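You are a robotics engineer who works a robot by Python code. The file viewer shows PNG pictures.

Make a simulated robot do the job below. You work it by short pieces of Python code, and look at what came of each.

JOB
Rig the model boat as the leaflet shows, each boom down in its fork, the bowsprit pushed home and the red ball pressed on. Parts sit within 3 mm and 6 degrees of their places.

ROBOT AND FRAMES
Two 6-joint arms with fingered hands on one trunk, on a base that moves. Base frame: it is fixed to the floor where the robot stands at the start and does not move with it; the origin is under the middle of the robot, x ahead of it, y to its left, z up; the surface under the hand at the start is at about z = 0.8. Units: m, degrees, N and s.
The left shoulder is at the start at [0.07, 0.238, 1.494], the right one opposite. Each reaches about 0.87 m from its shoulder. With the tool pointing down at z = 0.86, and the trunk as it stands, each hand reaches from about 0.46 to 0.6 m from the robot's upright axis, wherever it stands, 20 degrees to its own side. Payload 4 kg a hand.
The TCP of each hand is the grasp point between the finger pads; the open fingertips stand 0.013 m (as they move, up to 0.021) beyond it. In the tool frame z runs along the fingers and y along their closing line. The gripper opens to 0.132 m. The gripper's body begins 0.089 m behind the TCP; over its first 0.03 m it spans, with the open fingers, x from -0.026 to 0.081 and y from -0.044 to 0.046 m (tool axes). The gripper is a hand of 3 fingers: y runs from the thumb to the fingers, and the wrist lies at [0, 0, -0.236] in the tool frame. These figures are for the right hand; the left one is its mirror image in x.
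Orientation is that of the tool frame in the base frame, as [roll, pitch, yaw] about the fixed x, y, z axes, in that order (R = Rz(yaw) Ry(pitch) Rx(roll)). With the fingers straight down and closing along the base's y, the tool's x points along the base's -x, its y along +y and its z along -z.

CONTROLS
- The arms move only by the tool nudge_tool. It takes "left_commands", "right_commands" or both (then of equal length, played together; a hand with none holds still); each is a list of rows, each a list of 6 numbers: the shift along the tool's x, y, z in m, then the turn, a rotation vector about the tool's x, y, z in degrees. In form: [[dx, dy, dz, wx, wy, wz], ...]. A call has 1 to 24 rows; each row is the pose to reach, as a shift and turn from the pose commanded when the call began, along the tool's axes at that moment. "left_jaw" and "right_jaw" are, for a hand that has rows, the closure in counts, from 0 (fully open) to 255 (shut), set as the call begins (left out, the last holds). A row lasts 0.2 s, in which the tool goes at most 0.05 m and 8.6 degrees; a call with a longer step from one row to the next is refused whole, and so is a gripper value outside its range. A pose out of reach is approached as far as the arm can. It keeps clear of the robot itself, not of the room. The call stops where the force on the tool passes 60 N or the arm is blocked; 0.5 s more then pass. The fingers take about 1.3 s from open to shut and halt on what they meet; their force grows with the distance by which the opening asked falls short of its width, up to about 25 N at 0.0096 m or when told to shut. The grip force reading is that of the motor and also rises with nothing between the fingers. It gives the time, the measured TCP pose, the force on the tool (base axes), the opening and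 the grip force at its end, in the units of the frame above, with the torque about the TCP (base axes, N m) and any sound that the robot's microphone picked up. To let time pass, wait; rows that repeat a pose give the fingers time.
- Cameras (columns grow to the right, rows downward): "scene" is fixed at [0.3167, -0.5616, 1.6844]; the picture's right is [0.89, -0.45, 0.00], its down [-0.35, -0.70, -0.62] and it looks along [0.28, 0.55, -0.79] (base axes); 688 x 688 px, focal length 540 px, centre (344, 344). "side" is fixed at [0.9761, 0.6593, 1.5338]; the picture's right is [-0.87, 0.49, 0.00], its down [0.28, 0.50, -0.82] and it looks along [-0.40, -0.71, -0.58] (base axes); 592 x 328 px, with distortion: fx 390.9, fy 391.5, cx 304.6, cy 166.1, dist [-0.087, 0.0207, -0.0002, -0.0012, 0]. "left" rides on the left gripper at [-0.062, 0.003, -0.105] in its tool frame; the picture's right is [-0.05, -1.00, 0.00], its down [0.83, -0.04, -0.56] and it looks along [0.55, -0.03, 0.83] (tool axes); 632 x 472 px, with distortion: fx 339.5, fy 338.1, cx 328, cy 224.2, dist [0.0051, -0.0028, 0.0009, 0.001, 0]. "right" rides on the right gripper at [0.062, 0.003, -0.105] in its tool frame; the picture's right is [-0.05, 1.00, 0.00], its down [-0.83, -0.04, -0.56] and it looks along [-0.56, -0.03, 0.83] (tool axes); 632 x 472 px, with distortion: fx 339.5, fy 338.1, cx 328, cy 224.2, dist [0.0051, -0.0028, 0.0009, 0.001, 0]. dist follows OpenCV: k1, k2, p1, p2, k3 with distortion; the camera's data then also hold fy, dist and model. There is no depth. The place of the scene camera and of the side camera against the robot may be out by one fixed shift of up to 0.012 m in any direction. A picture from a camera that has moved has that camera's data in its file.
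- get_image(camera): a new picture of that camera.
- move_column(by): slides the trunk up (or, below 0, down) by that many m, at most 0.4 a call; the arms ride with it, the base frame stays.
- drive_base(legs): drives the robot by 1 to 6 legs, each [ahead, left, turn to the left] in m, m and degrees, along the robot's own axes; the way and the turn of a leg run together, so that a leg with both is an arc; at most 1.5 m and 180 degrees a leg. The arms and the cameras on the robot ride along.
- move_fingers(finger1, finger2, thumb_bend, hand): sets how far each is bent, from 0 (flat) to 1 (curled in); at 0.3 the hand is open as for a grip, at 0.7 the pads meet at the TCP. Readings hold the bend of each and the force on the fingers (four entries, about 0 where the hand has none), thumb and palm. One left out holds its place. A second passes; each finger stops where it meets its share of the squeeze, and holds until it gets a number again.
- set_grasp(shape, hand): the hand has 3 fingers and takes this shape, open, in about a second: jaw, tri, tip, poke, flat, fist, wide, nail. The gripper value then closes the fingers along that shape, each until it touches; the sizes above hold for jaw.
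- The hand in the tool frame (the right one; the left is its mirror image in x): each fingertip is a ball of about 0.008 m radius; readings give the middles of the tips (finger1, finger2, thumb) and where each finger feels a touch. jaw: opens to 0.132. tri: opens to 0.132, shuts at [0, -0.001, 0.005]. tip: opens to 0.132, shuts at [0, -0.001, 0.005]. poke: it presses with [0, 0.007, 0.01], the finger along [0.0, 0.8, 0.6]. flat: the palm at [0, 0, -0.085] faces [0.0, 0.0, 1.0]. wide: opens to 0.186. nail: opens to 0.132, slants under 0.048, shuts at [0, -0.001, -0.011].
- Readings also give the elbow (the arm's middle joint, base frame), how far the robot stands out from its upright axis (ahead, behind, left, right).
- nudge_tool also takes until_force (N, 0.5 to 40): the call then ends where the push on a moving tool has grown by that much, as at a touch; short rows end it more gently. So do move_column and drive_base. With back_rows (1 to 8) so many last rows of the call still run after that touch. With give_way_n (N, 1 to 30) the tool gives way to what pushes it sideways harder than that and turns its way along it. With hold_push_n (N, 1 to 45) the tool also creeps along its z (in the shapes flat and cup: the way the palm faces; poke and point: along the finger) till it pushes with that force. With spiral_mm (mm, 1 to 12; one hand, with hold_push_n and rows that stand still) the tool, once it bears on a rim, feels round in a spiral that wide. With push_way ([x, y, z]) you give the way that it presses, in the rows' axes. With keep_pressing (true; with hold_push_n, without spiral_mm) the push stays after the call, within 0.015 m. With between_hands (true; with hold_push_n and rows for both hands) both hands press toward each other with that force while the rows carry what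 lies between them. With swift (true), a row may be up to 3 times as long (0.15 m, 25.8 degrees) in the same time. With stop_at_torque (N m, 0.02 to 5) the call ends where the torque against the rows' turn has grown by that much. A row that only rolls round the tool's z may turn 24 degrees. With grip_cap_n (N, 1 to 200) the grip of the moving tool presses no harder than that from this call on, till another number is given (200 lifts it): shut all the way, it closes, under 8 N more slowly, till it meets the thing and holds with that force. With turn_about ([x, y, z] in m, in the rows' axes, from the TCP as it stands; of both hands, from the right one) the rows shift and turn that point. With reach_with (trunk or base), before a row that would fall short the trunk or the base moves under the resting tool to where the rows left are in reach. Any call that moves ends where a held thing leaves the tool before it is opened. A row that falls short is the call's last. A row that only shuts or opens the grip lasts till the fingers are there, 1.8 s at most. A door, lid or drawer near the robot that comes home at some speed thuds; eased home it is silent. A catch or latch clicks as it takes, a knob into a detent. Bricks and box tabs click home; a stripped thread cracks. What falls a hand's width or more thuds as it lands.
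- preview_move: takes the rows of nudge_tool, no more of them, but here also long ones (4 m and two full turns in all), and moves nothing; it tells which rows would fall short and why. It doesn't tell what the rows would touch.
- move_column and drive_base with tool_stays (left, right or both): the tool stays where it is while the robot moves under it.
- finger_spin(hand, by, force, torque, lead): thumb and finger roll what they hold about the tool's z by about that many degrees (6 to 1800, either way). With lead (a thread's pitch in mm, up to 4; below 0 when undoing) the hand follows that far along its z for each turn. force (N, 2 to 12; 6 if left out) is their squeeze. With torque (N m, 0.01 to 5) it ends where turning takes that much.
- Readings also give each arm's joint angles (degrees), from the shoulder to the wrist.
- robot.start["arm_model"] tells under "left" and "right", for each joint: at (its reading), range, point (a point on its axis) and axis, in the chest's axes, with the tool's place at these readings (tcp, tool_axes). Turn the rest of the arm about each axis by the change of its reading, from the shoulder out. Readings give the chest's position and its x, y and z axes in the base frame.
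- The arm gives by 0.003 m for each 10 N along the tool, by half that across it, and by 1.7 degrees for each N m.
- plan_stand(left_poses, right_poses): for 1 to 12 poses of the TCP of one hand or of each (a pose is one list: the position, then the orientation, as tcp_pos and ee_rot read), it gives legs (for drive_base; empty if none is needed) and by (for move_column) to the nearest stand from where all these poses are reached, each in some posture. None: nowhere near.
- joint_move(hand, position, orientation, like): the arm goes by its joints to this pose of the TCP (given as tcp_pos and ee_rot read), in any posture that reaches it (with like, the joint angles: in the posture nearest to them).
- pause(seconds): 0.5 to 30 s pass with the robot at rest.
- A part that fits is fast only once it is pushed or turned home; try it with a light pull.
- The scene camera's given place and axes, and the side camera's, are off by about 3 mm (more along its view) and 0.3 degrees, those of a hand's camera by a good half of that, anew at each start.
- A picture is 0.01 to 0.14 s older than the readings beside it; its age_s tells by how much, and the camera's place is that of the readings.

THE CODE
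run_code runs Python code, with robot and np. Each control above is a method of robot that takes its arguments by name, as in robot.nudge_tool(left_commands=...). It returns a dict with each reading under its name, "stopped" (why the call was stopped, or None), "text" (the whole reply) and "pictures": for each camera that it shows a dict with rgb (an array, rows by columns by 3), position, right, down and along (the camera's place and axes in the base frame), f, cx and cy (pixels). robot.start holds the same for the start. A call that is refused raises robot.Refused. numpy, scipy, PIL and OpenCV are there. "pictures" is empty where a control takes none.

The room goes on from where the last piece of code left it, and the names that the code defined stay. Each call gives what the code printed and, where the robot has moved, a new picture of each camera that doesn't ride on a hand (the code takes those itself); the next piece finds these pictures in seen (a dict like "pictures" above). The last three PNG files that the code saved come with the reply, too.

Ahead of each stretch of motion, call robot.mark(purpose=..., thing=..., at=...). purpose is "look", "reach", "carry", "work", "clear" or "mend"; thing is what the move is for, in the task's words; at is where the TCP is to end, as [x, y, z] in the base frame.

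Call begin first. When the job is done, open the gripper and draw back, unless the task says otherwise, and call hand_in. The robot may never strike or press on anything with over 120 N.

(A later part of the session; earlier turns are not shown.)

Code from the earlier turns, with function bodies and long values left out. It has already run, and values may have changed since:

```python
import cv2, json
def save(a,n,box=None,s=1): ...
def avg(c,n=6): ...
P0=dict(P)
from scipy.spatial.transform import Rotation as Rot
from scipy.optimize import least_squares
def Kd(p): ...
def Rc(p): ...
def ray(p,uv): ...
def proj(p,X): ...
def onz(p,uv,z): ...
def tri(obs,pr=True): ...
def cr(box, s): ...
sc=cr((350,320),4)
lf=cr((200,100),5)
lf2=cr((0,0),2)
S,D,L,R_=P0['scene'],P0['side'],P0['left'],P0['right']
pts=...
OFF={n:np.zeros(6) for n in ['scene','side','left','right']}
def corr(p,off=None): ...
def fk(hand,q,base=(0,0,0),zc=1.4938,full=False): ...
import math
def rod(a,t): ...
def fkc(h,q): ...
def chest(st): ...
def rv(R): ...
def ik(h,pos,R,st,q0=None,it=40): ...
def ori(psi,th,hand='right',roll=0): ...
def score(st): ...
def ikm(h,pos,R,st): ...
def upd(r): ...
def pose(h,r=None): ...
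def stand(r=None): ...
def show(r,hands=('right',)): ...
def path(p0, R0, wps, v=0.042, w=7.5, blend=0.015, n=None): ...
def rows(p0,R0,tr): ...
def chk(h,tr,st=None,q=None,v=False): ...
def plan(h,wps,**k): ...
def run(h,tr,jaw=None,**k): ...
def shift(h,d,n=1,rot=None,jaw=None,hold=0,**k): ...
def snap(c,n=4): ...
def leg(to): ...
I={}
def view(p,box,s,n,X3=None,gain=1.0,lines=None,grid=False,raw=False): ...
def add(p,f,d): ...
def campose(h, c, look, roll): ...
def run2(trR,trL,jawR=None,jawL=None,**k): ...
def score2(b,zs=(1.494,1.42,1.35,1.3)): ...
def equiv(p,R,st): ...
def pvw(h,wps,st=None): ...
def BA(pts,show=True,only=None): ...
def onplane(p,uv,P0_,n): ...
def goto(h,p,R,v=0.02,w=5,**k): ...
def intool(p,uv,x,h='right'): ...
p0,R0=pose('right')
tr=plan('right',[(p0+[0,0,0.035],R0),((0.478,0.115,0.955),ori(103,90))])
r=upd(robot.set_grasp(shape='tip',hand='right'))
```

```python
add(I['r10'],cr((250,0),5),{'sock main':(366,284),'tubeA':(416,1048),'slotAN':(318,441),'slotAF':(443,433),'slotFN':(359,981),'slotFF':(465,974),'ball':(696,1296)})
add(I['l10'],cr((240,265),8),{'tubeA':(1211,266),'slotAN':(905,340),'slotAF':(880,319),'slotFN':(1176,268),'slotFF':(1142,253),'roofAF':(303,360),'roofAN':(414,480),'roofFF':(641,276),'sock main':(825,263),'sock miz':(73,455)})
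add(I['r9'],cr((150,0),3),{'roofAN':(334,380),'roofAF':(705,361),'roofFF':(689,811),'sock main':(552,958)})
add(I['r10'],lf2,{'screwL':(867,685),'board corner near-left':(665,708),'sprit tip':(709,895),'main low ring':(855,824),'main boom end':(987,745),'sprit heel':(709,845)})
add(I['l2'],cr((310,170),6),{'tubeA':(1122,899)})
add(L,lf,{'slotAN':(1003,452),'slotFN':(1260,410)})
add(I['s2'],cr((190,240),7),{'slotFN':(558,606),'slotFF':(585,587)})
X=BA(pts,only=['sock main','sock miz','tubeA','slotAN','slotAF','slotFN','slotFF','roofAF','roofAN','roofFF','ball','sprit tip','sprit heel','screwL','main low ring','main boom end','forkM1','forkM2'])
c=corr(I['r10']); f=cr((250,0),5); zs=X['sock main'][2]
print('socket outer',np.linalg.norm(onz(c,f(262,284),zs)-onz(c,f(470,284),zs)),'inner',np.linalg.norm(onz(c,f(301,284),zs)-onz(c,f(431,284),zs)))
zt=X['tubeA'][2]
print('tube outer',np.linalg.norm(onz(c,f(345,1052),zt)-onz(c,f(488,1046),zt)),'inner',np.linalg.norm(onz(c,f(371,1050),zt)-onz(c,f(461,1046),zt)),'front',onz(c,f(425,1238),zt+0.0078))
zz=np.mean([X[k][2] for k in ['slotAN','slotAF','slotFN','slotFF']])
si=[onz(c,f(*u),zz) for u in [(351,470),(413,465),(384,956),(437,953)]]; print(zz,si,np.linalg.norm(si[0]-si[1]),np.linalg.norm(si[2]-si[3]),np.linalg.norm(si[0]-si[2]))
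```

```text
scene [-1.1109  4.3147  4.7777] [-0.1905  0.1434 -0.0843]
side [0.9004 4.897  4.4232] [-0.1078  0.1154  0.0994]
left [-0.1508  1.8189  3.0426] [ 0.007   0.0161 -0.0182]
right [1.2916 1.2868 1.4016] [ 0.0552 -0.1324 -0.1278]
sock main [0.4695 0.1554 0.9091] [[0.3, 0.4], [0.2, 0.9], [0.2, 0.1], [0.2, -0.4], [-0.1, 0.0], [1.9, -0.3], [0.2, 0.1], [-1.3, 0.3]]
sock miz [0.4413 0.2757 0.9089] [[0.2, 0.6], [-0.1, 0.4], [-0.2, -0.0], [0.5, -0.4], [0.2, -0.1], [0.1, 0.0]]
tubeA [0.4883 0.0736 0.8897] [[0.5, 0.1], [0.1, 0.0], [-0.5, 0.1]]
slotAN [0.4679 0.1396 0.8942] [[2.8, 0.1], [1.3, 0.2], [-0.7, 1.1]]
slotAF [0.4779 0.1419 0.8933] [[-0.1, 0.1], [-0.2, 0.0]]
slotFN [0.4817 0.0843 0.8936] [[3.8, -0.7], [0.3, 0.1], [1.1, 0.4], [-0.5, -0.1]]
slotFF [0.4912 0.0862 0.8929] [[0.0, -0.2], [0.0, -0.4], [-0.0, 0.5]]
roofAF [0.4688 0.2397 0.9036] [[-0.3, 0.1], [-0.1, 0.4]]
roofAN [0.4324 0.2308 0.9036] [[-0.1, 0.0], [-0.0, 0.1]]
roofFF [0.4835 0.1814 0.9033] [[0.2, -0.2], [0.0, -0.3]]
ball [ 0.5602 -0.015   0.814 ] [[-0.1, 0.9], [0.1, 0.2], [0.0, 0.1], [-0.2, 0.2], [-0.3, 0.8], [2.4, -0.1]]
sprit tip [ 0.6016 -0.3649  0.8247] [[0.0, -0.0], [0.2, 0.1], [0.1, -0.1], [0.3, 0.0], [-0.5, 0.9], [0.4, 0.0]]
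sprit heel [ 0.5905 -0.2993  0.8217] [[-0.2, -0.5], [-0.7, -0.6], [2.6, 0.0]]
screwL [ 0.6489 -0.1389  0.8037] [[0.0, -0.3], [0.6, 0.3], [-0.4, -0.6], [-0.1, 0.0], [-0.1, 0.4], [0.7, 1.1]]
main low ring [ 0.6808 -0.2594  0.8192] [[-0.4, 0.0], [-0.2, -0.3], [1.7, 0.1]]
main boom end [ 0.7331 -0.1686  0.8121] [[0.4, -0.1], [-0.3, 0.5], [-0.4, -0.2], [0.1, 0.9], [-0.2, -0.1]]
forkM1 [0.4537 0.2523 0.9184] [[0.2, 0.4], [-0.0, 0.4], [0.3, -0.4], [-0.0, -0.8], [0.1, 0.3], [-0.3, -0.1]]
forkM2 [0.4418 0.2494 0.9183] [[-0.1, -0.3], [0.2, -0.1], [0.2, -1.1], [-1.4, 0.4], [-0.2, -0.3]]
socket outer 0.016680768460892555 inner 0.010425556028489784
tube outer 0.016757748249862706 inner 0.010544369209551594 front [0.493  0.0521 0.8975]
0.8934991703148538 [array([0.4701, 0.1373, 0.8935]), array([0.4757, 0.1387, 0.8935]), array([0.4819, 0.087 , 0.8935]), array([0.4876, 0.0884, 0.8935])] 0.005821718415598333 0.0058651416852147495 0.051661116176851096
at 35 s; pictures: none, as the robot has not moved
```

```python
def corr(p,off=None):
    o=(off or OFF)[p['name']]+p.get('d',0); R=Rc(p); q=dict(p)
    q['position']=np.array(p['position'])+R@o[:3]
    R2=R@Rot.from_rotvec(o[3:]).as_matrix()
    q['right'],q['down'],q['along']=R2.T; return q
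SP,SR=0.0006,np.radians(0.12)
def BA(pts,show=True,only=None):
    names=[k for k in pts if len(pts[k])>1]; X0=np.array([tri([(corr(p),uv) for p,uv in pts[k]],False) for k in names])
    cams=['scene','side','left','right']; ims={}
    for i,k in enumerate(names):
        for p,uv in pts[k]:
            d=np.linalg.norm(X0[i]-p['position']); K,ds=Kd(p); n=cv2.undistortPoints(np.array([[uv]],float),K,ds)[0,0]
            ims.setdefault(id(p),[p,Rc(p),[],[],[]]); e=ims[id(p)]; e[2].append(i); e[3].append(n); e[4].append(np.hypot(0.35/p['f'],0.0002/d))
    L_=[(p,R,np.array(a),np.array(b),np.array(c)) for p,R,a,b,c in ims.values()]
    hs=[e[0] for e in L_ if e[0]['name'] in ('left','right')]; hi={id(p):i for i,p in enumerate(hs)}; nh=len(hs)
    RS,RD=Rc(S),Rc(D)
    def unpack(x): return {c:x[6*i:6*i+6] for i,c in enumerate(cams)},x[24:27],x[27:27+6*nh].reshape(-1,6),x[27+6*nh:].reshape(-1,3)
    def f(x):
        off,shf,dd,X=unpack(x); r=[]
        for p,R,ix,n,sg in L_:
            o=off[p['name']]+(dd[hi[id(p)]] if id(p) in hi else 0); a=np.linalg.norm(o[3:])+1e-12
            Xc=(X[ix]-p['position']-R@o[:3])@(R@rod(o[3:]/a,a)); r.append(((Xc[:,:2]/Xc[:,2:]-n)/sg[:,None]).ravel())
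        for c,R in (('scene',RS),('side',RD)): r+=[(off[c][:3]-R.T@shf)/np.array([.002,.002,.004]),off[c][3:]/np.radians(.22)]
        for c in ('left','right'): r+=[off[c][:3]/np.array([.0012,.0012,.002]),off[c][3:]/np.radians(.14)]
        r+=[shf/0.006,(dd/np.array([SP]*3+[SR]*3)).ravel()]; return np.concatenate(r)
    x0=np.r_[np.concatenate([OFF[c] for c in cams]),np.zeros(3),np.concatenate([p.get('d',np.zeros(6)) for p in hs]),X0.ravel()]
    s=least_squares(f,x0,loss='soft_l1',x_scale=0.001)
    off,shf,dd,X=unpack(s.x)
    for c in cams: OFF[c]=off[c].copy(); print(c,off[c][:3]*1000,np.degrees(off[c][3:]))
    for p,d in zip(hs,dd): p['d']=d.copy()
    print('per-image mm',[(p['name'][0],np.round(d[:3]*1000,1).tolist(),np.round(np.degrees(d[3:]),2).tolist()) for p,d in zip(hs,dd)][-6:])
    out=dict(zip(names,X))
    if show:
        for k in (only or names): print(k,out[k],[np.round(proj(corr(p),out[k])-uv,1).tolist() for p,uv in pts[k]])
    return out
X=BA(pts,only=['sock main','sock miz','tubeA','slotAN','slotAF','slotFN','slotFF','ball','sprit tip','sprit heel','screwL','forkM1','forkM2','forkA1','forkA2'])
for st in [(0.05,-0.03,49),(0.06,-0.04,47),(0.06,-0.05,45),(0.07,-0.04,45)]:
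    print(st,{k:round(ikm('right',p,ori(*o),(*st,1.493))[1]) for k,(p,o) in dict(sp0=((0.597,-0.336,0.826),(101,90)),spU=((0.57,-0.33,0.90),(101,90)),spM=((0.52,-0.25,0.92),(101,90)),sp1=((0.5,0.02,0.895),(103,90)),m0=((0.777,-0.35,1.0),(5,0)),m0b=((0.777,-0.35,1.0),(15,0)),m0U=((0.777,-0.35,1.05),(15,0)),m1=((0.47,0.155,1.07),(75,0)),m1U=((0.47,0.155,1.11),(75,0))).items()})
```

```text
scene [-1.6311  5.7589  4.5368] [-0.1016  0.1184 -0.0498]
side [1.2456 4.9228 3.6729] [-0.1085  0.1531  0.0629]
left [-0.0649  0.7798  0.8812] [-0.0882 -0.0733  0.0341]
right [0.0319 0.5227 0.9807] [-0.0194 -0.0042 -0.0636]
per-image mm [('l', [0.0, 0.6, 0.0], [-0.18, -0.06, 0.04]), ('l', [-0.1, -0.2, 0.2], [0.03, -0.1, -0.02]), ('l', [0.2, 0.0, 0.0], [0.01, 0.02, -0.01]), ('r', [0.0, 0.1, -0.0], [-0.02, 0.0, -0.0]), ('r', [-0.1, 0.0, 0.1], [-0.03, -0.0, -0.01]), ('r', [0.2, -0.1, -0.4], [0.01, 0.02, 0.04])]
sock main [0.469  0.1559 0.9093] [[0.1, 0.5], [0.0, 0.2], [0.4, 0.1], [0.5, -0.1], [-0.2, 0.0], [-0.2, -0.2], [0.1, 0.1], [0.0, 0.2]]
sock miz [0.4406 0.2768 0.9093] [[0.2, 0.7], [0.0, 0.1], [-0.3, -0.1], [0.5, -0.0], [0.1, 0.0], [0.0, 0.0]]
tubeA [0.4883 0.0742 0.8895] [[-0.2, 0.2], [-0.3, 0.0], [0.1, -0.1]]
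slotAN [0.4673 0.1402 0.8944] [[0.6, 0.1], [1.2, 0.2], [-0.9, 0.5]]
slotAF [0.4783 0.1425 0.8929] [[-0.1, 0.2], [-0.6, 0.0]]
slotFN [0.4805 0.0849 0.8941] [[0.9, -0.4], [0.3, 0.1], [0.5, 0.3], [-0.7, -0.1]]
slotFF [0.4915 0.0867 0.8927] [[-0.3, -0.1], [-0.4, -0.5], [0.5, 0.5]]
ball [ 0.559  -0.0148  0.8143] [[-0.1, 0.7], [-0.2, 0.1], [-0.1, 0.2], [0.0, 0.0], [-0.2, 0.2], [0.5, 0.2]]
sprit tip [ 0.6007 -0.3646  0.8247] [[0.1, -0.0], [0.1, 0.1], [0.1, 0.2], [0.3, 0.2], [-0.2, -0.1], [-0.6, -0.0]]
sprit heel [ 0.5895 -0.299   0.8218] [[-0.2, -0.5], [-0.5, -0.5], [1.4, 0.1]]
screwL [ 0.6486 -0.1383  0.8036] [[0.3, -0.4], [0.4, 0.3], [0.0, -0.2], [0.1, 0.0], [-0.4, 0.2], [-0.2, 0.8]]
forkM1 [0.4526 0.2528 0.9189] [[0.1, 0.5], [0.3, 0.4], [0.3, -0.5], [-0.1, -0.1], [0.5, -0.2], [0.0, 0.0]]
forkM2 [0.441  0.25   0.9189] [[0.2, -0.4], [0.1, -0.2], [0.2, -0.5], [-0.5, -0.2], [-0.0, -0.3]]
forkA1 [0.4342 0.3335 0.9189] [[0.1, -0.1], [-0.1, 0.4], [-0.7, -0.7], [0.1, -0.4], [-0.1, 0.1]]
forkA2 [0.4213 0.3303 0.9195] [[-0.2, 0.0], [0.4, -0.2], [0.4, 0.1], [-0.2, -0.1], [0.0, -0.3]]
(0.05, -0.03, 49) {'sp0': 31, 'spU': 0, 'spM': -19, 'sp1': 23, 'm0': 21, 'm0b': 6, 'm0U': 24, 'm1': 21, 'm1U': 24}
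(0.06, -0.04, 47) {'sp0': 32, 'spU': 4, 'spM': 4, 'sp1': 18, 'm0': 26, 'm0b': 14, 'm0U': 24, 'm1': 17, 'm1U': 19}
(0.06, -0.05, 45) {'sp0': 35, 'spU': 10, 'spM': 12, 'sp1': 14, 'm0': 28, 'm0b': 18, 'm0U': 26, 'm1': 14, 'm1U': 15}
(0.07, -0.04, 45) {'sp0': 33, 'spU': 7, 'spM': 8, 'sp1': 14, 'm0': 29, 'm0b': 18, 'm0U': 24, 'm1': 14, 'm1U': 15}
at 35 s; pictures: none, as the robot has not moved
```

```python
B2=(0.06,-0.05,45)
r=upd(robot.drive_base(legs=[leg(B2)])); show(r,('right','left'))
tr=plan('right',[((0.53,-0.2,0.915),ori(100,90)),((0.55,-0.29,0.885),ori(101,90)),((0.595,-0.334,0.862),ori(101,90))],blend=0.02); chk('right',tr,v=True)
pv=robot.preview_move(right_commands=rows(*pose('right'),tr)); print(pv['text'])
if 'fall short' not in pv['text']:
    r=run('right',tr,jaw=200); print(r['right_fingertips'],r['right_bend'])
    I['r11']=snap('right',8); I['l11']=snap('left',8)
    view(I['r11'],(0,0,632,472),2,'a.png',None,1.7)
    view(I['r11'],(250,60,410,260),6,'b.png',None,1.7)
    view(I['l11'],(0,0,632,472),2,'c.png',None,1.2)
```

```text
t 37.0 stopped: None base [0.0603, -0.0497, 45.1] chest z 1.4915
  right [0.5219, -0.0126, 0.9548] [-179.9, -0.1, 96.2] F [0.3, -0.7, 0.0] M [0.0, 0.03, 0.0] w 0.1322 g 0.0 q [-12.0, 14.8, 0.0, 109.5, 14.5, -96.9, 43.8]
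  left [0.2808, 0.1737, 1.0875] [0.3, 70.9, -24.3] F [0.2, -0.7, 0.6] M [-0.03, 0.04, 0.01] w 0.1319 g 0.1 q [-23.1, -3.7, 0.0, 84.6, 112.9, -82.2, -33.8]
[ 0.5228 -0.0327  0.9505] [-15.  19.   0. 110.  19. -94.  45.] 21 elbow [ 0.3195 -0.2753  1.1919] wrist [ 0.5235 -0.0327  1.1869]
[ 0.5245 -0.0729  0.942 ] [-21.  28.   0. 111.  26. -88.  47.] 27 elbow [ 0.3328 -0.3221  1.2156] wrist [ 0.5252 -0.0731  1.1784]
[ 0.5262 -0.1131  0.9335] [-27.  36.   0. 111.  32. -81.  49.] 33 elbow [ 0.3479 -0.3631  1.247 ] wrist [ 0.5269 -0.1132  1.1699]
[ 0.528  -0.1533  0.9249] [-33.  44.   0. 110.  38. -72.  50.] 33 elbow [ 0.3647 -0.3956  1.2832] wrist [ 0.5287 -0.1534  1.1613]
[ 0.5306 -0.1932  0.9159] [-40.  51.   0. 108.  43. -62.  51.] 26 elbow [ 0.3812 -0.4175  1.319 ] wrist [ 0.5308 -0.1933  1.1523]
[ 0.5372 -0.2319  0.9043] [-45.  56.   0. 103.  47. -54.  49.] 21 elbow [ 0.3935 -0.428   1.3442] wrist [ 0.5368 -0.2318  1.1407]
[ 0.5463 -0.2697  0.8916] [-48.  59.   0.  98.  52. -47.  43.] 18 elbow [ 0.3997 -0.4322  1.3572] wrist [ 0.546  -0.2696  1.128 ]
[ 0.564  -0.3025  0.8782] [-46.  58.   0.  90.  58. -44.  34.] 20 elbow [ 0.4001 -0.4303  1.3539] wrist [ 0.5638 -0.3024  1.1146]
[ 0.5853 -0.3245  0.8669] [-42.  56.   0.  82.  63. -44.  24.] 24 elbow [ 0.3997 -0.4233  1.3408] wrist [ 0.5851 -0.3249  1.1034]
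[ 0.595 -0.334  0.862] [-40.  56.   0.  78.  66. -44.  20.] 26 elbow [ 0.4    -0.4188  1.3337] wrist [ 0.5948 -0.3346  1.0984]
right 10 margins [21, 27, 33, 33, 26, 21, 18, 20, 24, 26] maxstep 10 q end [-40.  56.   0.  78.  66. -44.  20.] elbow [ 0.4    -0.4188  1.3337] wrist [ 0.5948 -0.3346  1.0984]
every row is in reach
right fingertips at the last pose, as now bent (base frame): [[0.664, -0.306, 0.858], [0.669, -0.329, 0.858], [0.519, -0.346, 0.859]]
t 39.5 stopped: None base [0.0602, -0.0493, 45.1] chest z 1.4929
  right [0.5938, -0.3316, 0.8634] [-179.9, 0.1, 101.0] F [-0.3, -0.8, -0.4] M [0.01, 0.01, 0.01] w 0.028 g 0.1 q [-40.4, 55.8, 0.0, 79.0, 64.6, -44.2, 21.1]
[[0.0115, 0.0166, 0.0024], [-0.0122, 0.0165, 0.0045], [0.0004, -0.0203, 0.0025]] [0.65, 0.65, 0.61]
at 39 s; pictures: scene, side, a.png, b.png, c.png
```

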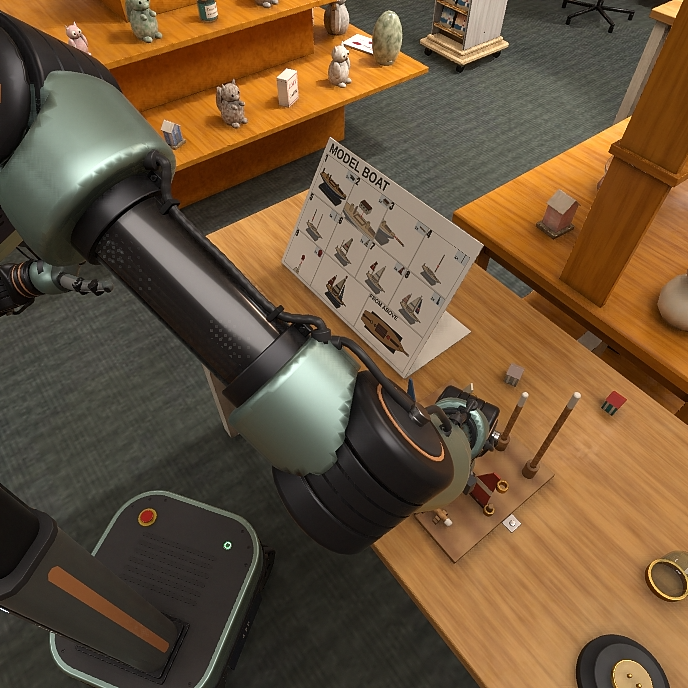

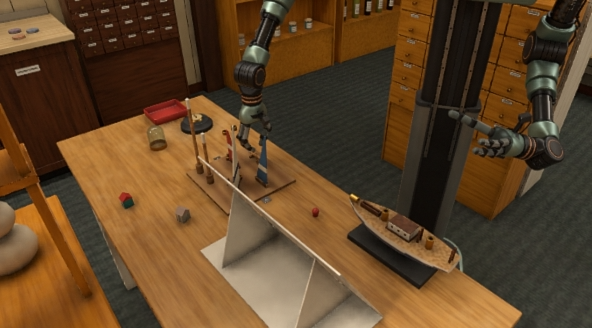

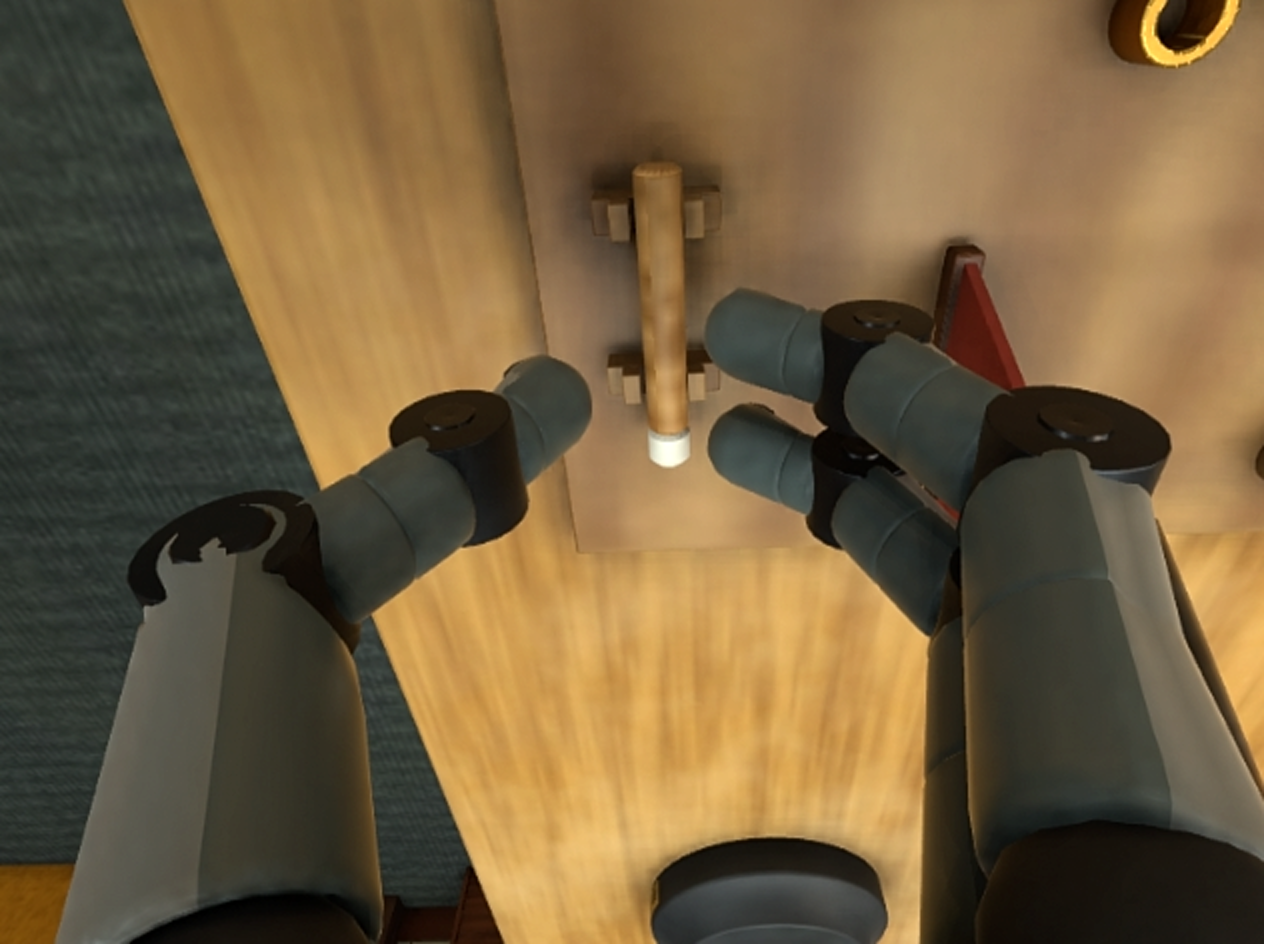

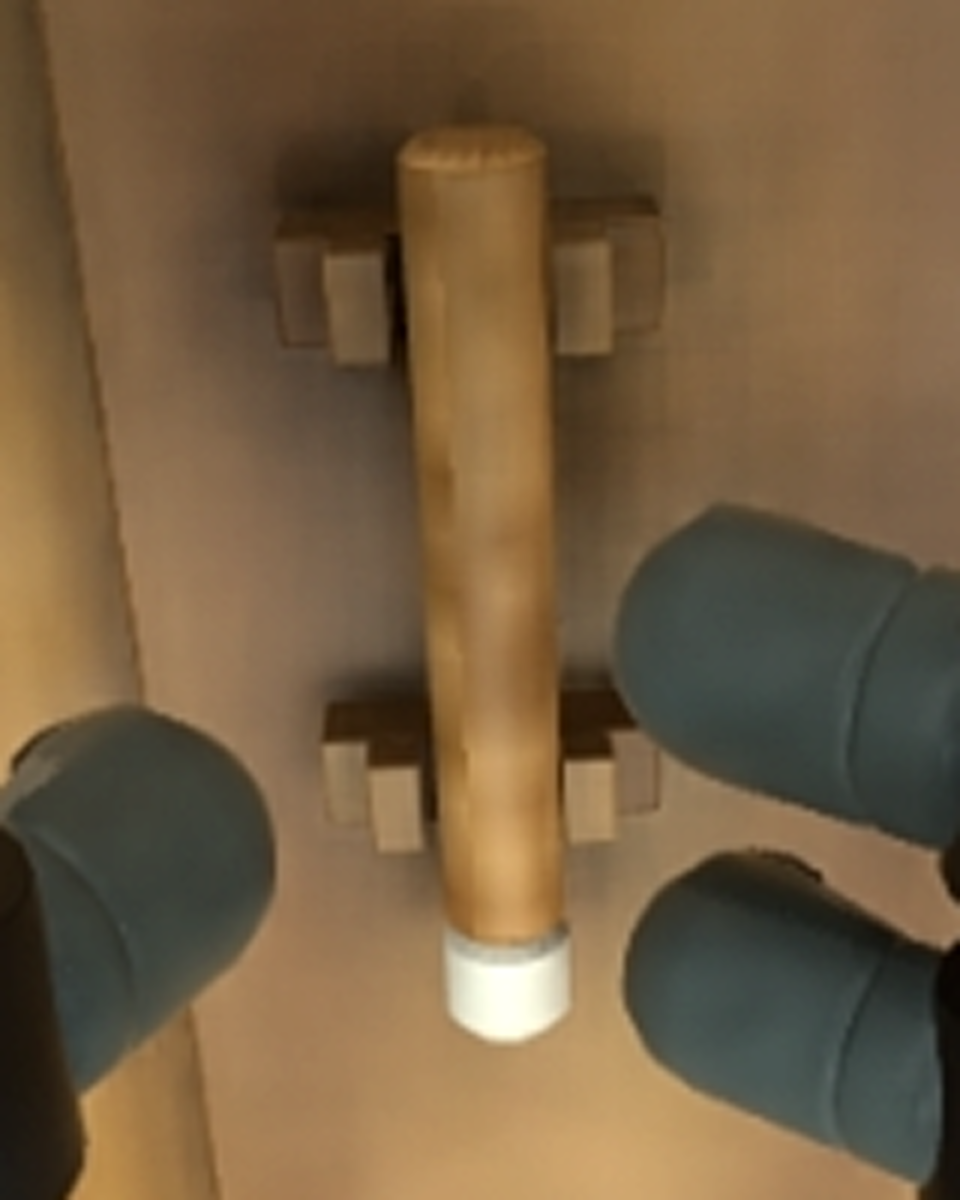

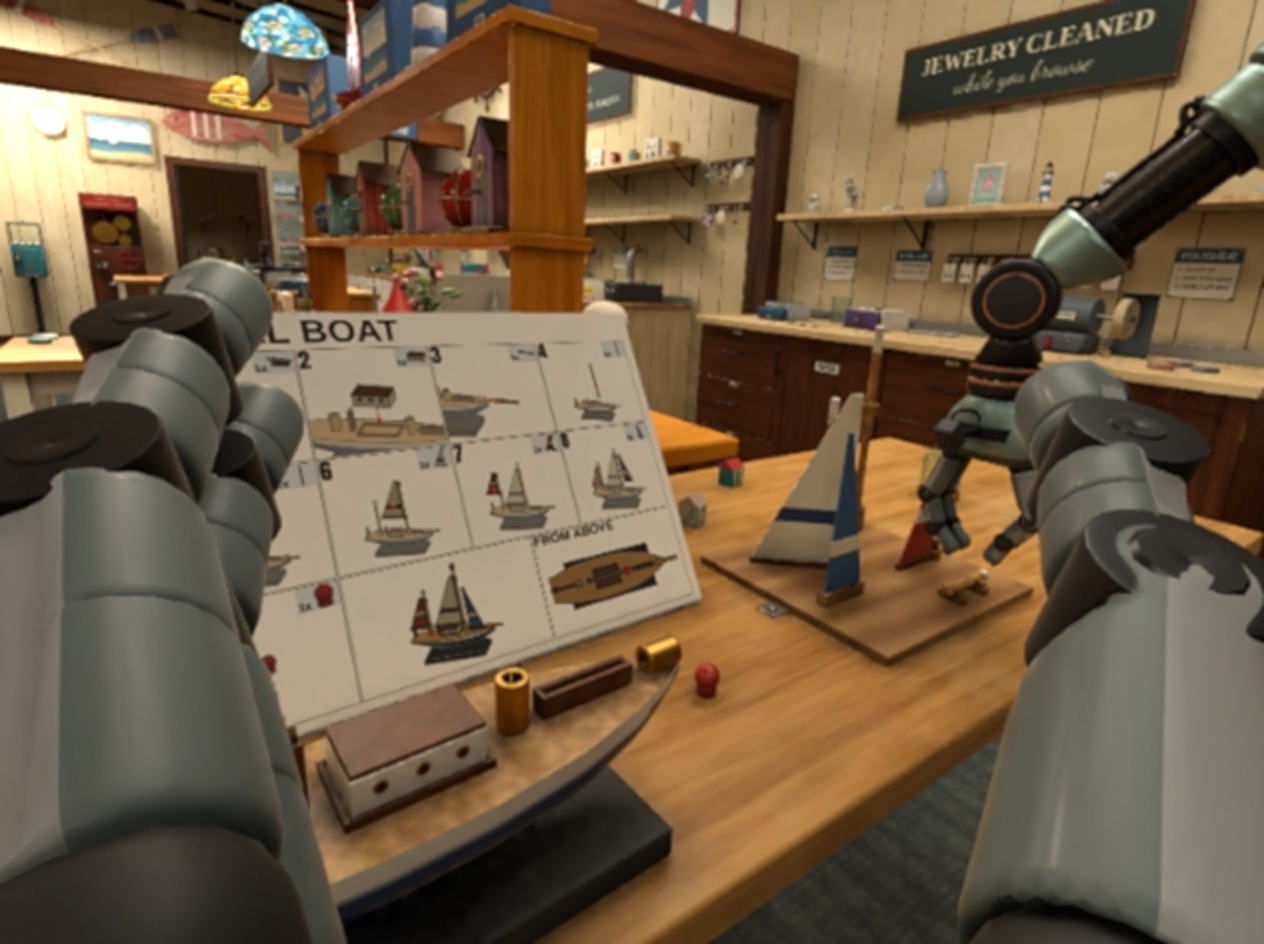

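```python
f=cr((250,60),6); g=cr((170,225),10)
add(I['r11'],f,{'lugA':(397,808),'lugB':(356,308),'stepA':(346,782),'stepB':(301,293)})
add(R_,g,{'lugA':(265,346),'lugB':(628,273),'stepA':(258,283),'stepB':(624,210)})
add(I['r11'],lf2,{'board corner near-right':(578,552),'red boom end':(966,250)})
add(S,sc,{'board corner near-right':(419,964)})
add(I['l11'],lf2,{'board corner near-left':(888,657),'board corner near-right':(1030,589),'screwL':(771,607),'ball':(707,675),'sock main':(512,677),'tubeA':(645,658),'roofFF':(454,687),'roofAN':(352,779),'roofAF':(325,728),'jib top':(851,433),'board corner far left':(701,560),'miz top':(835,400)})
for k in ['sprit heel']: pts.pop(k)
X=BA(pts,only=['lugA','lugB','stepA','stepB','board corner near-right','board corner near-left','sprit tip','sock main','tubeA','red boom end'])
c=corr(I['r11']); zl=(X['lugA'][2]+X['lugB'][2])/2
for nm,us in dict(lugBn=[(326,254),(384,251),(389,364),(335,366)],lugBf=[(553,241),(610,238),(612,353),(557,355)],lugAn=[(370,767),(420,765),(424,850),(376,852)],lugAf=[(565,760),(612,757),(614,841),(567,843)]).items():
    print(nm,np.array([onz(c,f(*u),zl) for u in us])[:,:2].tolist())
for z in (0.820,0.822,0.824):
    a,b=onz(c,f(398,160),z),onz(c,f(546,154),z); a2,b2=onz(c,f(441,900),z),onz(c,f(565,895),z)
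    print(z,'dia',np.linalg.norm(a-b),np.linalg.norm(a2-b2),(a+b)/2,(a2+b2)/2,'head',np.degrees(np.arctan2(*((a+b-a2-b2)[1::-1]))))
view(I['l11'],(440,260,520,320),14,'a.png',None,1.3)
```

```text
scene [-1.5242  6.1085  4.6653] [-0.1022  0.1136 -0.0475]
side [1.1225 4.946  4.378 ] [-0.0919  0.1589  0.063 ]
left [-0.0278  1.238   1.3718] [-0.0574 -0.0336  0.0434]
right [-0.0232  0.9704  1.2534] [ 0.0039 -0.0201 -0.0505]
per-image mm [('l', [0.1, 0.6, -0.0], [-0.16, -0.04, 0.05]), ('l', [-0.1, -0.2, 0.2], [0.01, -0.1, -0.01]), ('l', [0.2, -0.0, -0.1], [0.02, 0.04, -0.02]), ('r', [-0.1, -0.0, -0.0], [-0.01, -0.0, -0.02]), ('r', [-0.2, 0.0, 0.1], [-0.03, -0.01, -0.01]), ('r', [0.2, -0.1, -0.4], [0.01, 0.01, 0.04])]
lugA [ 0.5902 -0.35    0.822 ] [[0.0, -0.1], [-0.1, 0.0]]
lugB [ 0.5825 -0.3109  0.8221] [[-0.0, 0.1], [0.1, -0.0]]
stepA [ 0.5859 -0.3511  0.8169] [[-0.0, 0.1], [0.1, -0.0]]
stepB [ 0.5784 -0.3118  0.817 ] [[0.0, -0.0], [-0.0, 0.0]]
board corner near-right [ 0.5811 -0.4166  0.8092] [[0.1, -0.2], [0.0, 0.1], [0.2, -0.9]]
board corner near-left [ 0.5338 -0.1742  0.808 ] [[-0.2, -1.0], [0.3, -0.8], [-0.6, 0.1], [0.1, -0.0], [-0.2, 0.5]]
sprit tip [ 0.6005 -0.3647  0.825 ] [[0.1, -0.2], [0.1, 0.1], [-0.0, 0.2], [0.3, 0.2], [-0.2, -0.2], [-0.3, -0.1]]
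sock main [0.4689 0.1555 0.9092] [[0.1, 0.5], [0.0, 0.2], [0.4, 0.1], [0.4, -0.2], [-0.2, 0.0], [-0.2, -0.3], [0.1, 0.1], [0.1, 0.4], [0.2, 0.1]]
tubeA [0.4882 0.0735 0.8895] [[-0.2, 0.5], [-0.1, -0.1], [0.1, -0.0], [-0.8, 0.6]]
red boom end [ 0.6614 -0.3085  0.8127] [[0.1, -0.8], [0.0, -0.2], [0.2, 0.2], [0.0, 0.1]]
lugBn [[0.580078405366867, -0.30752311586828907], [0.5840045876217986, -0.3067590375550071], [0.5852811557423281, -0.3144398094219168], [0.5815076217117039, -0.3151235921153213]]
lugBf [[0.5953903375832276, -0.3044588390124538], [0.5992194748042406, -0.3037107619600204], [0.6007771113633167, -0.3114360199628612], [0.5969569846888112, -0.31212505527122414]]
lugAn [[0.5876468120828353, -0.3466091511345653], [0.591566500366719, -0.3458641827326415], [0.5928937903700976, -0.35357744053890594], [0.5890318107670215, -0.35432460711478214]]
lugAf [[0.6029133394997461, -0.3437798850550464], [0.606559826084975, -0.3429847176482751], [0.6081059675189324, -0.35052936018585473], [0.6043488311897147, -0.35126065934836326]]
0.82 dia 0.010067682547392091 0.0104393091177215 [ 0.5892 -0.3003  0.82  ] [ 0.6002 -0.3584  0.82  ] head 100.72259623177106
0.822 dia 0.009930350602966521 0.010296907863724045 [ 0.5891 -0.2998  0.822 ] [ 0.6    -0.3572  0.822 ] head 100.72259623177098
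0.824 dia 0.00979301865854094 0.010154506609726686 [ 0.5891 -0.2994  0.824 ] [ 0.5998 -0.356   0.824 ] head 100.72259623177106
at 39 s; pictures: a.png
```

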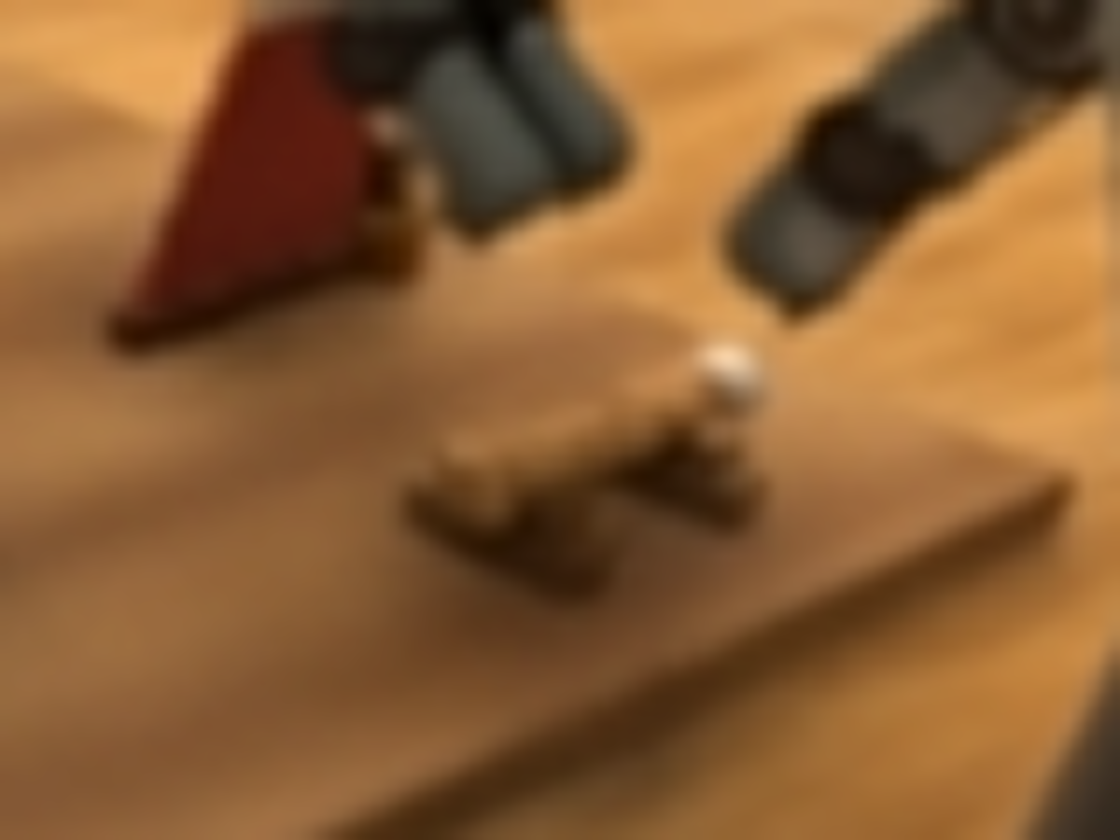

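```python
hd=math.radians(100.8); dR_=np.array([math.cos(hd),math.sin(hd),0])
heel=np.array([0.5891,-0.2998,0.822])+dR_*0.0015
pin=heel-dR_*0.0365; Rsp=ori(100.8-29,90)
psp=pin-Rsp@np.array([0.006,0,0.0045])+[0,0,-0.0005]; print(pin,psp)
tr=plan('right',[(psp+[0,0,0.022],Rsp)]); chk('right',tr)
r=run('right',tr)
r=upd(robot.move_fingers(finger1=0.65,finger2=0.47,thumb_bend=0.65,hand='right')); show(r); print(r['right_fingertips'],r['right_bend'],r['right_shape'])
I['r12']=snap('right',8)
pn,Rn=pose('right')
view(I['r12'],(200,60,520,300),4,'a.png',[pin,heel,heel-dR_*0.07]+[pn+Rn@np.array(t) for t in r['right_fingertips']],1.7)
```

```text
[ 0.5957 -0.3342  0.822 ] [ 0.5938 -0.3399  0.826 ]
right 6 margins [27, 27, 28, 29, 29, 29] maxstep 5 q end [-37.  52.   0.  74.  65. -45.  45.] elbow [ 0.3921 -0.4108  1.3182] wrist [ 0.5939 -0.3399  1.0844]
t 41.1 stopped: None base [0.0601, -0.0493, 45.1] chest z 1.4929
  right [0.5935, -0.3395, 0.8475] [-179.9, 0.1, 72.0] F [-0.1, 0.2, -0.2] M [-0.04, 0.01, 0.0] w 0.0302 g 0.1 q [-37.0, 52.5, 0.0, 74.0, 64.5, -44.7, 45.0]
t 42.2 stopped: None base [0.0601, -0.0493, 45.1] chest z 1.4928
  right [0.5934, -0.3393, 0.8475] [-179.9, 0.1, 72.1] F [0.4, 0.4, -1.2] M [-0.01, 0.02, 0.01] w 0.0207 g 0.1 q [-37.0, 52.5, 0.0, 74.0, 64.5, -44.7, 45.0]
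[[0.0122, 0.0163, 0.0047], [-0.0121, 0.0445, 0.0048], [-0.0007, -0.0184, 0.0035]] [0.65, 0.48, 0.64] fingers
at 42 s; pictures: scene, side, a.png
```

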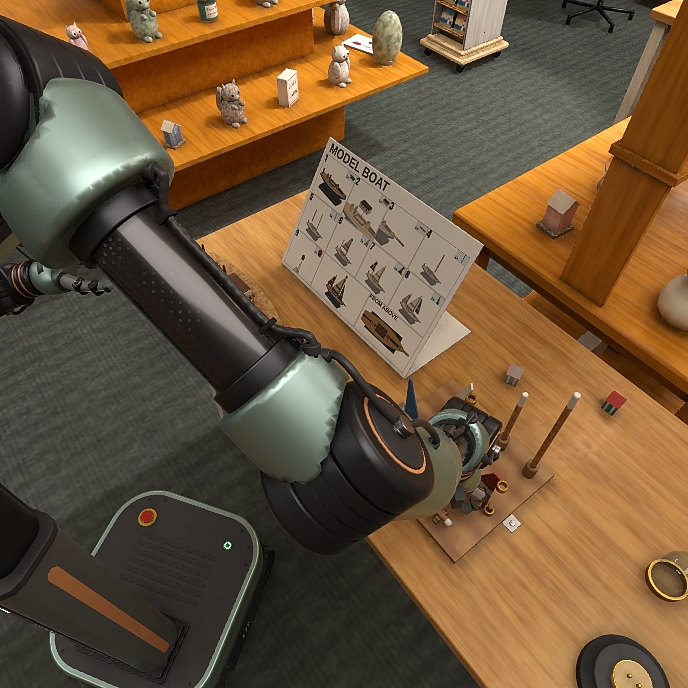

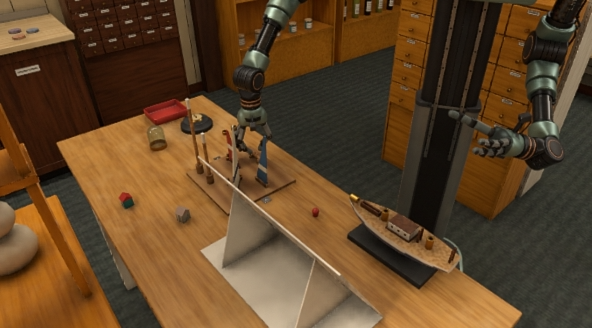

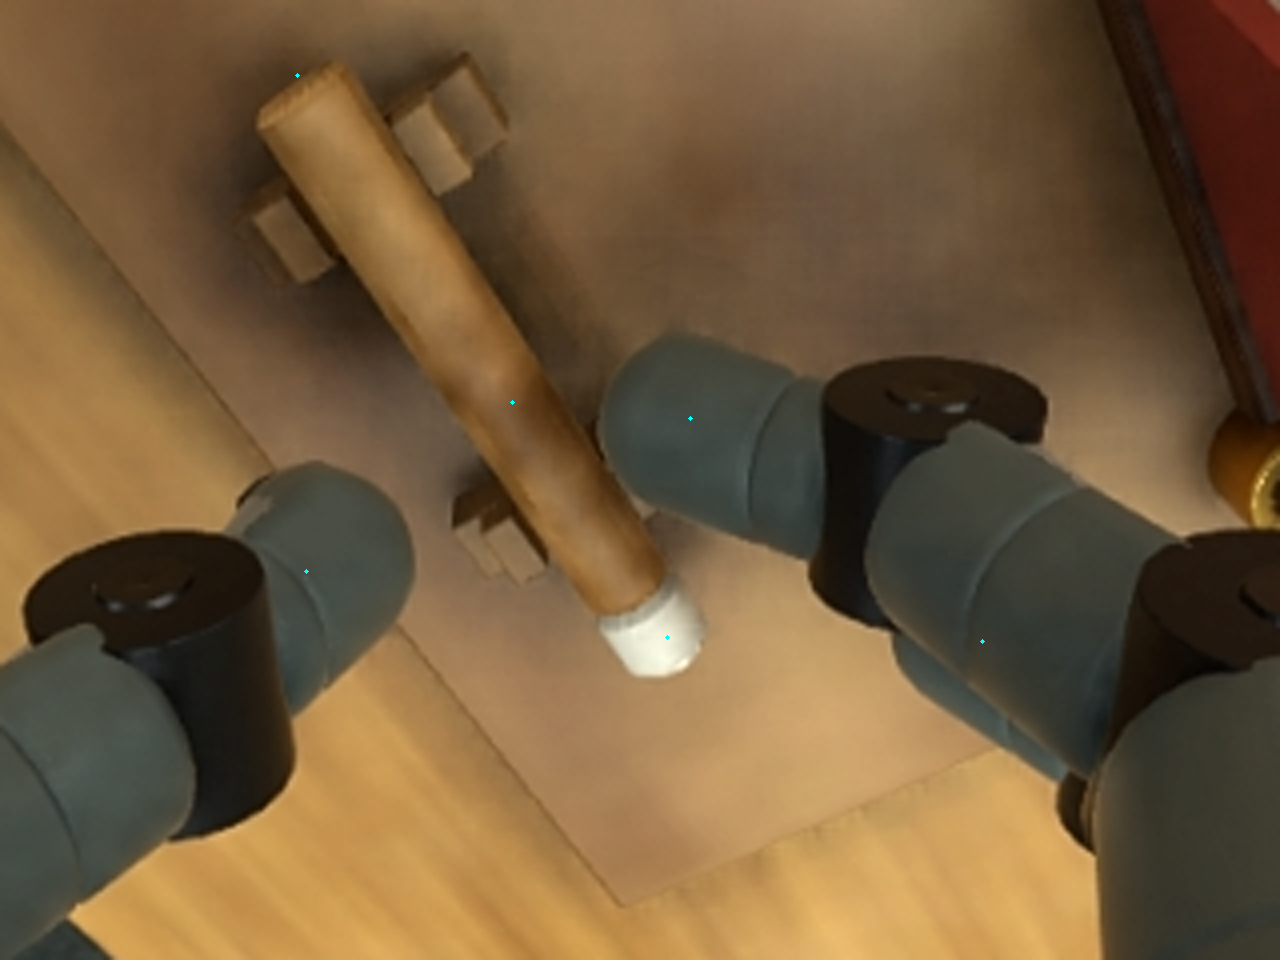

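```python
psp2=psp-Rsp[:,1]*0.0006
r=goto('right',psp2,Rsp,v=0.008,until_force=3)
I['r13']=snap('right',6)
pn,Rn=pose('right'); print(pn-psp2)
view(I['r13'],(200,60,520,300),4,'a.png',[pin,heel,heel-dR_*0.07]+[pn+Rn@np.array(t) for t in r['right_fingertips']],1.7)
```

```text
t 43.7 stopped: None base [0.0601, -0.0493, 45.1] chest z 1.4929
  right [0.5927, -0.3411, 0.827] [179.5, -0.3, 71.6] F [0.3, 0.3, -0.4] M [0.03, 0.01, 0.02] w 0.0207 g 0.0 q [-32.7, 48.2, 0.0, 68.6, 62.6, -44.4, 40.9]
[-0.0005 -0.0014  0.001 ]
at 44 s; pictures: scene, side, a.png
```

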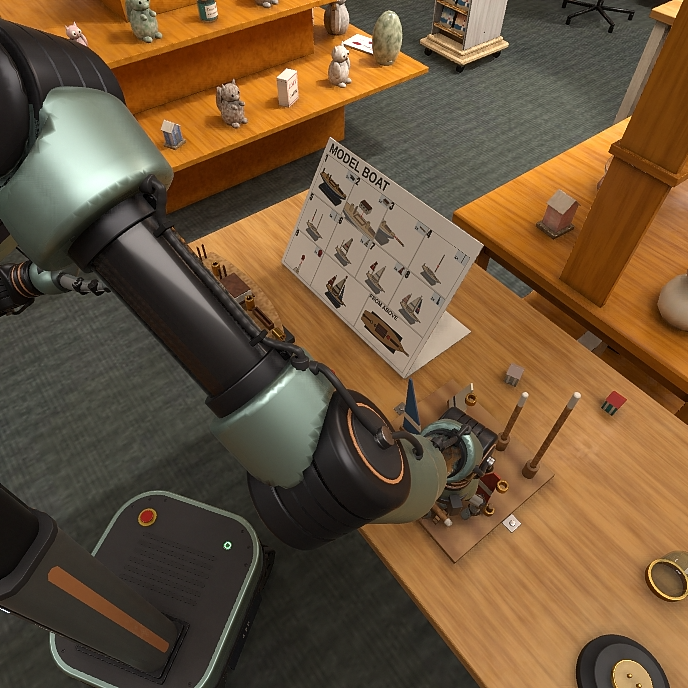

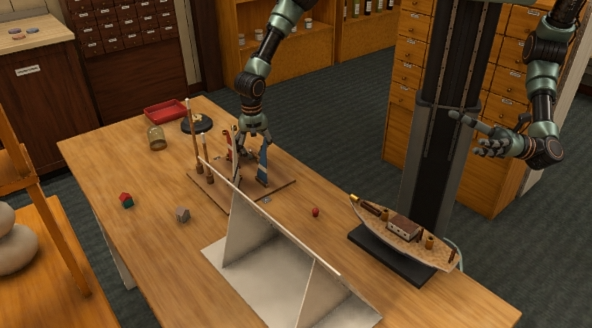

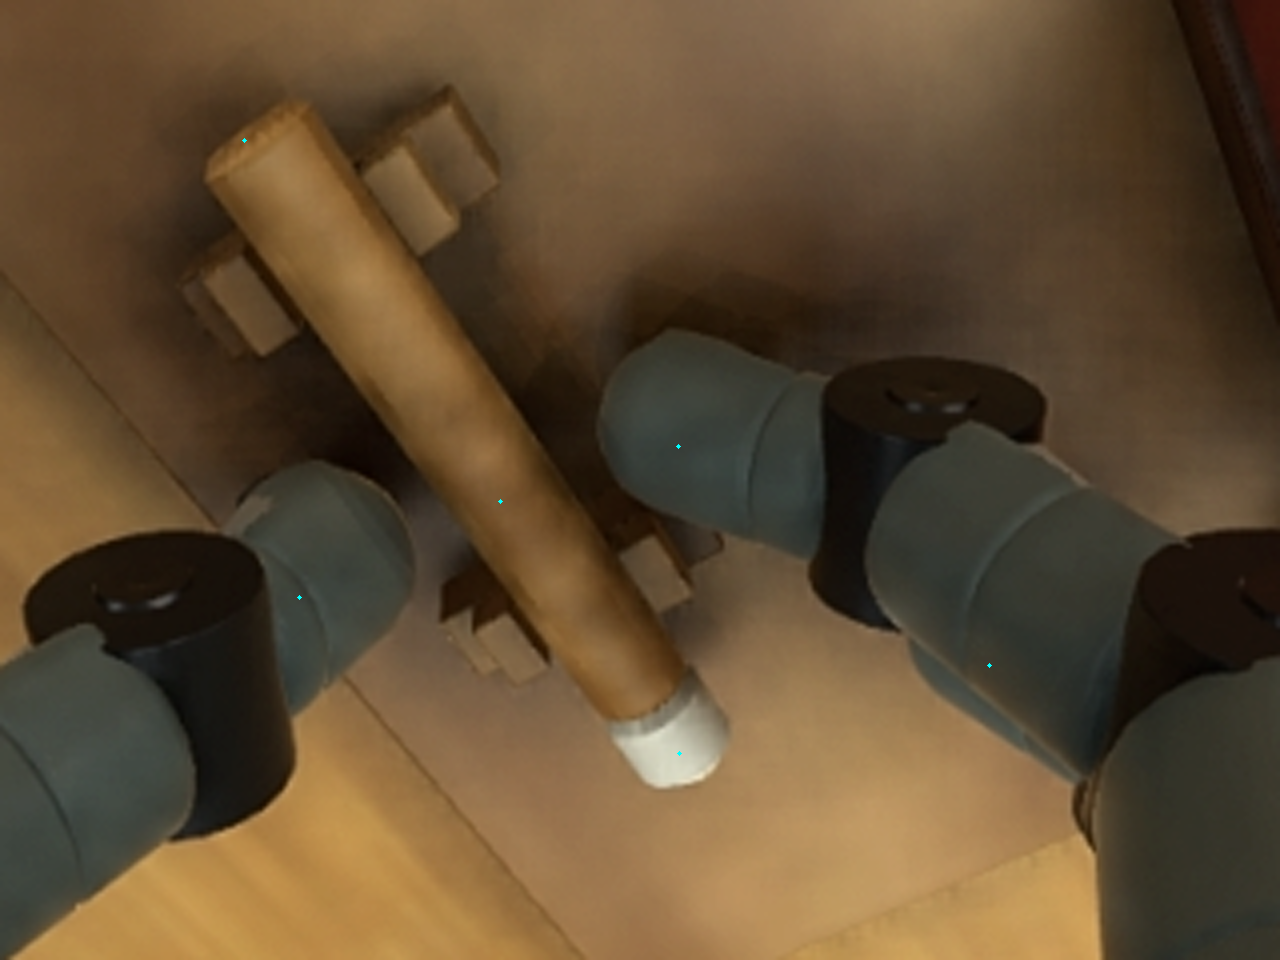

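```python
for i in range(3):
    rr=robot.get_image(camera='right'); p=rr['pictures']['right']
    print([k for k in rr.keys()][:8], rr.get('right_tcp_pos'),rr.get('right_ee_rot'),p['position'])
for k in ['r2','r3','r4','r5','r6','r7','r8','r9','r10','r11','r12','r13']:
    p=I[k]; pn,Rn=pose('right',p['rd']); print(k,Rn.T@(p['position']-pn)*1000,np.degrees(rv(Rn.T@Rc(p)@(pose('right',robot.start)[1].T@Rc(R_)).T)))
print(pose('right',robot.start)[1].T@(R_['position']-pose('right',robot.start)[0]))
```

```text
['stopped', 'text', 'taken', 'pictures'] None None [ 0.6167 -0.2819  0.9311]
['stopped', 'text', 'taken', 'pictures'] None None [ 0.6167 -0.2819  0.9311]
['stopped', 'text', 'taken', 'pictures'] None None [ 0.6167 -0.2819  0.9311]
r2 [  61.7588    3.3324 -104.4046] [0.0693 0.2247 0.0289]
r3 [  61.3192    2.2416 -104.6866] [ 0.1245  0.0925 -0.0763]
r4 [  62.8565    4.1825 -105.6057] [ 0.0004 -0.0091  0.0951]
r5 [  62.5476    3.2773 -104.8121] [-0.0601  0.2565 -0.0298]
r6 [  63.0222    3.4475 -105.4321] [ 0.1936  0.1771 -0.1304]
r7 [  62.1275    4.0162 -106.0414] [0.0046 0.0434 0.0632]
r8 [  62.4138    3.6336 -104.4318] [-0.0275 -0.0009  0.0727]
r9 [  62.3291    3.6576 -104.4412] [0.0013 0.0701 0.0654]
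r10 [  61.8063    0.8671 -105.4037] [-0.0592  0.06    0.013 ]
r11 [  63.0048    2.8303 -104.0152] [ 0.0406  0.0855 -0.1749]
r12 [  61.8896    3.9396 -104.2152] [ 0.1781  0.0846 -0.2212]
r13 [  64.2932    4.992  -103.7252] [ 0.1673  0.0691 -0.1081]
[ 0.0617  0.0033 -0.1045]
at 44 s; pictures: none, as the robot has not moved
```

```python
r=upd(robot.move_fingers(finger1=0.8,thumb_bend=0.8,hand='right')); show(r)
def fing(r,h='right'): print('  tips',r[h+'_fingertips'],'touch',r.get(h+'_touch'),'ff',r[h+'_finger forces'],'bend',r[h+'_bend'])
fing(r)
I['r14']=snap('right',6)
view(I['r14'],(200,60,520,300),4,'a.png',None,1.7)
```

```text
t 44.7 stopped: None base [0.0601, -0.0493, 45.1] chest z 1.494
  right [0.5927, -0.3412, 0.826] [179.8, -0.2, 71.6] F [-2.4, 0.7, 0.7] M [0.01, 0.01, -0.03] w 0.0069 g 9.0 q [-32.8, 48.2, 0.0, 68.6, 62.6, -44.4, 40.9]
  tips [[0.013, 0.0112, 0.0021], [-0.0122, 0.0463, 0.0046], [0.0001, -0.0063, 0.0015]] touch [[0.0092, 0.0057, 0.0022], None, [0.0024, -0.0015, 0.0009]] ff [7.1, 0.1, 0.1, 0.0, 9.9, 0.0] bend [0.69, 0.47, 0.68]
at 45 s; pictures: scene, side, a.png
```

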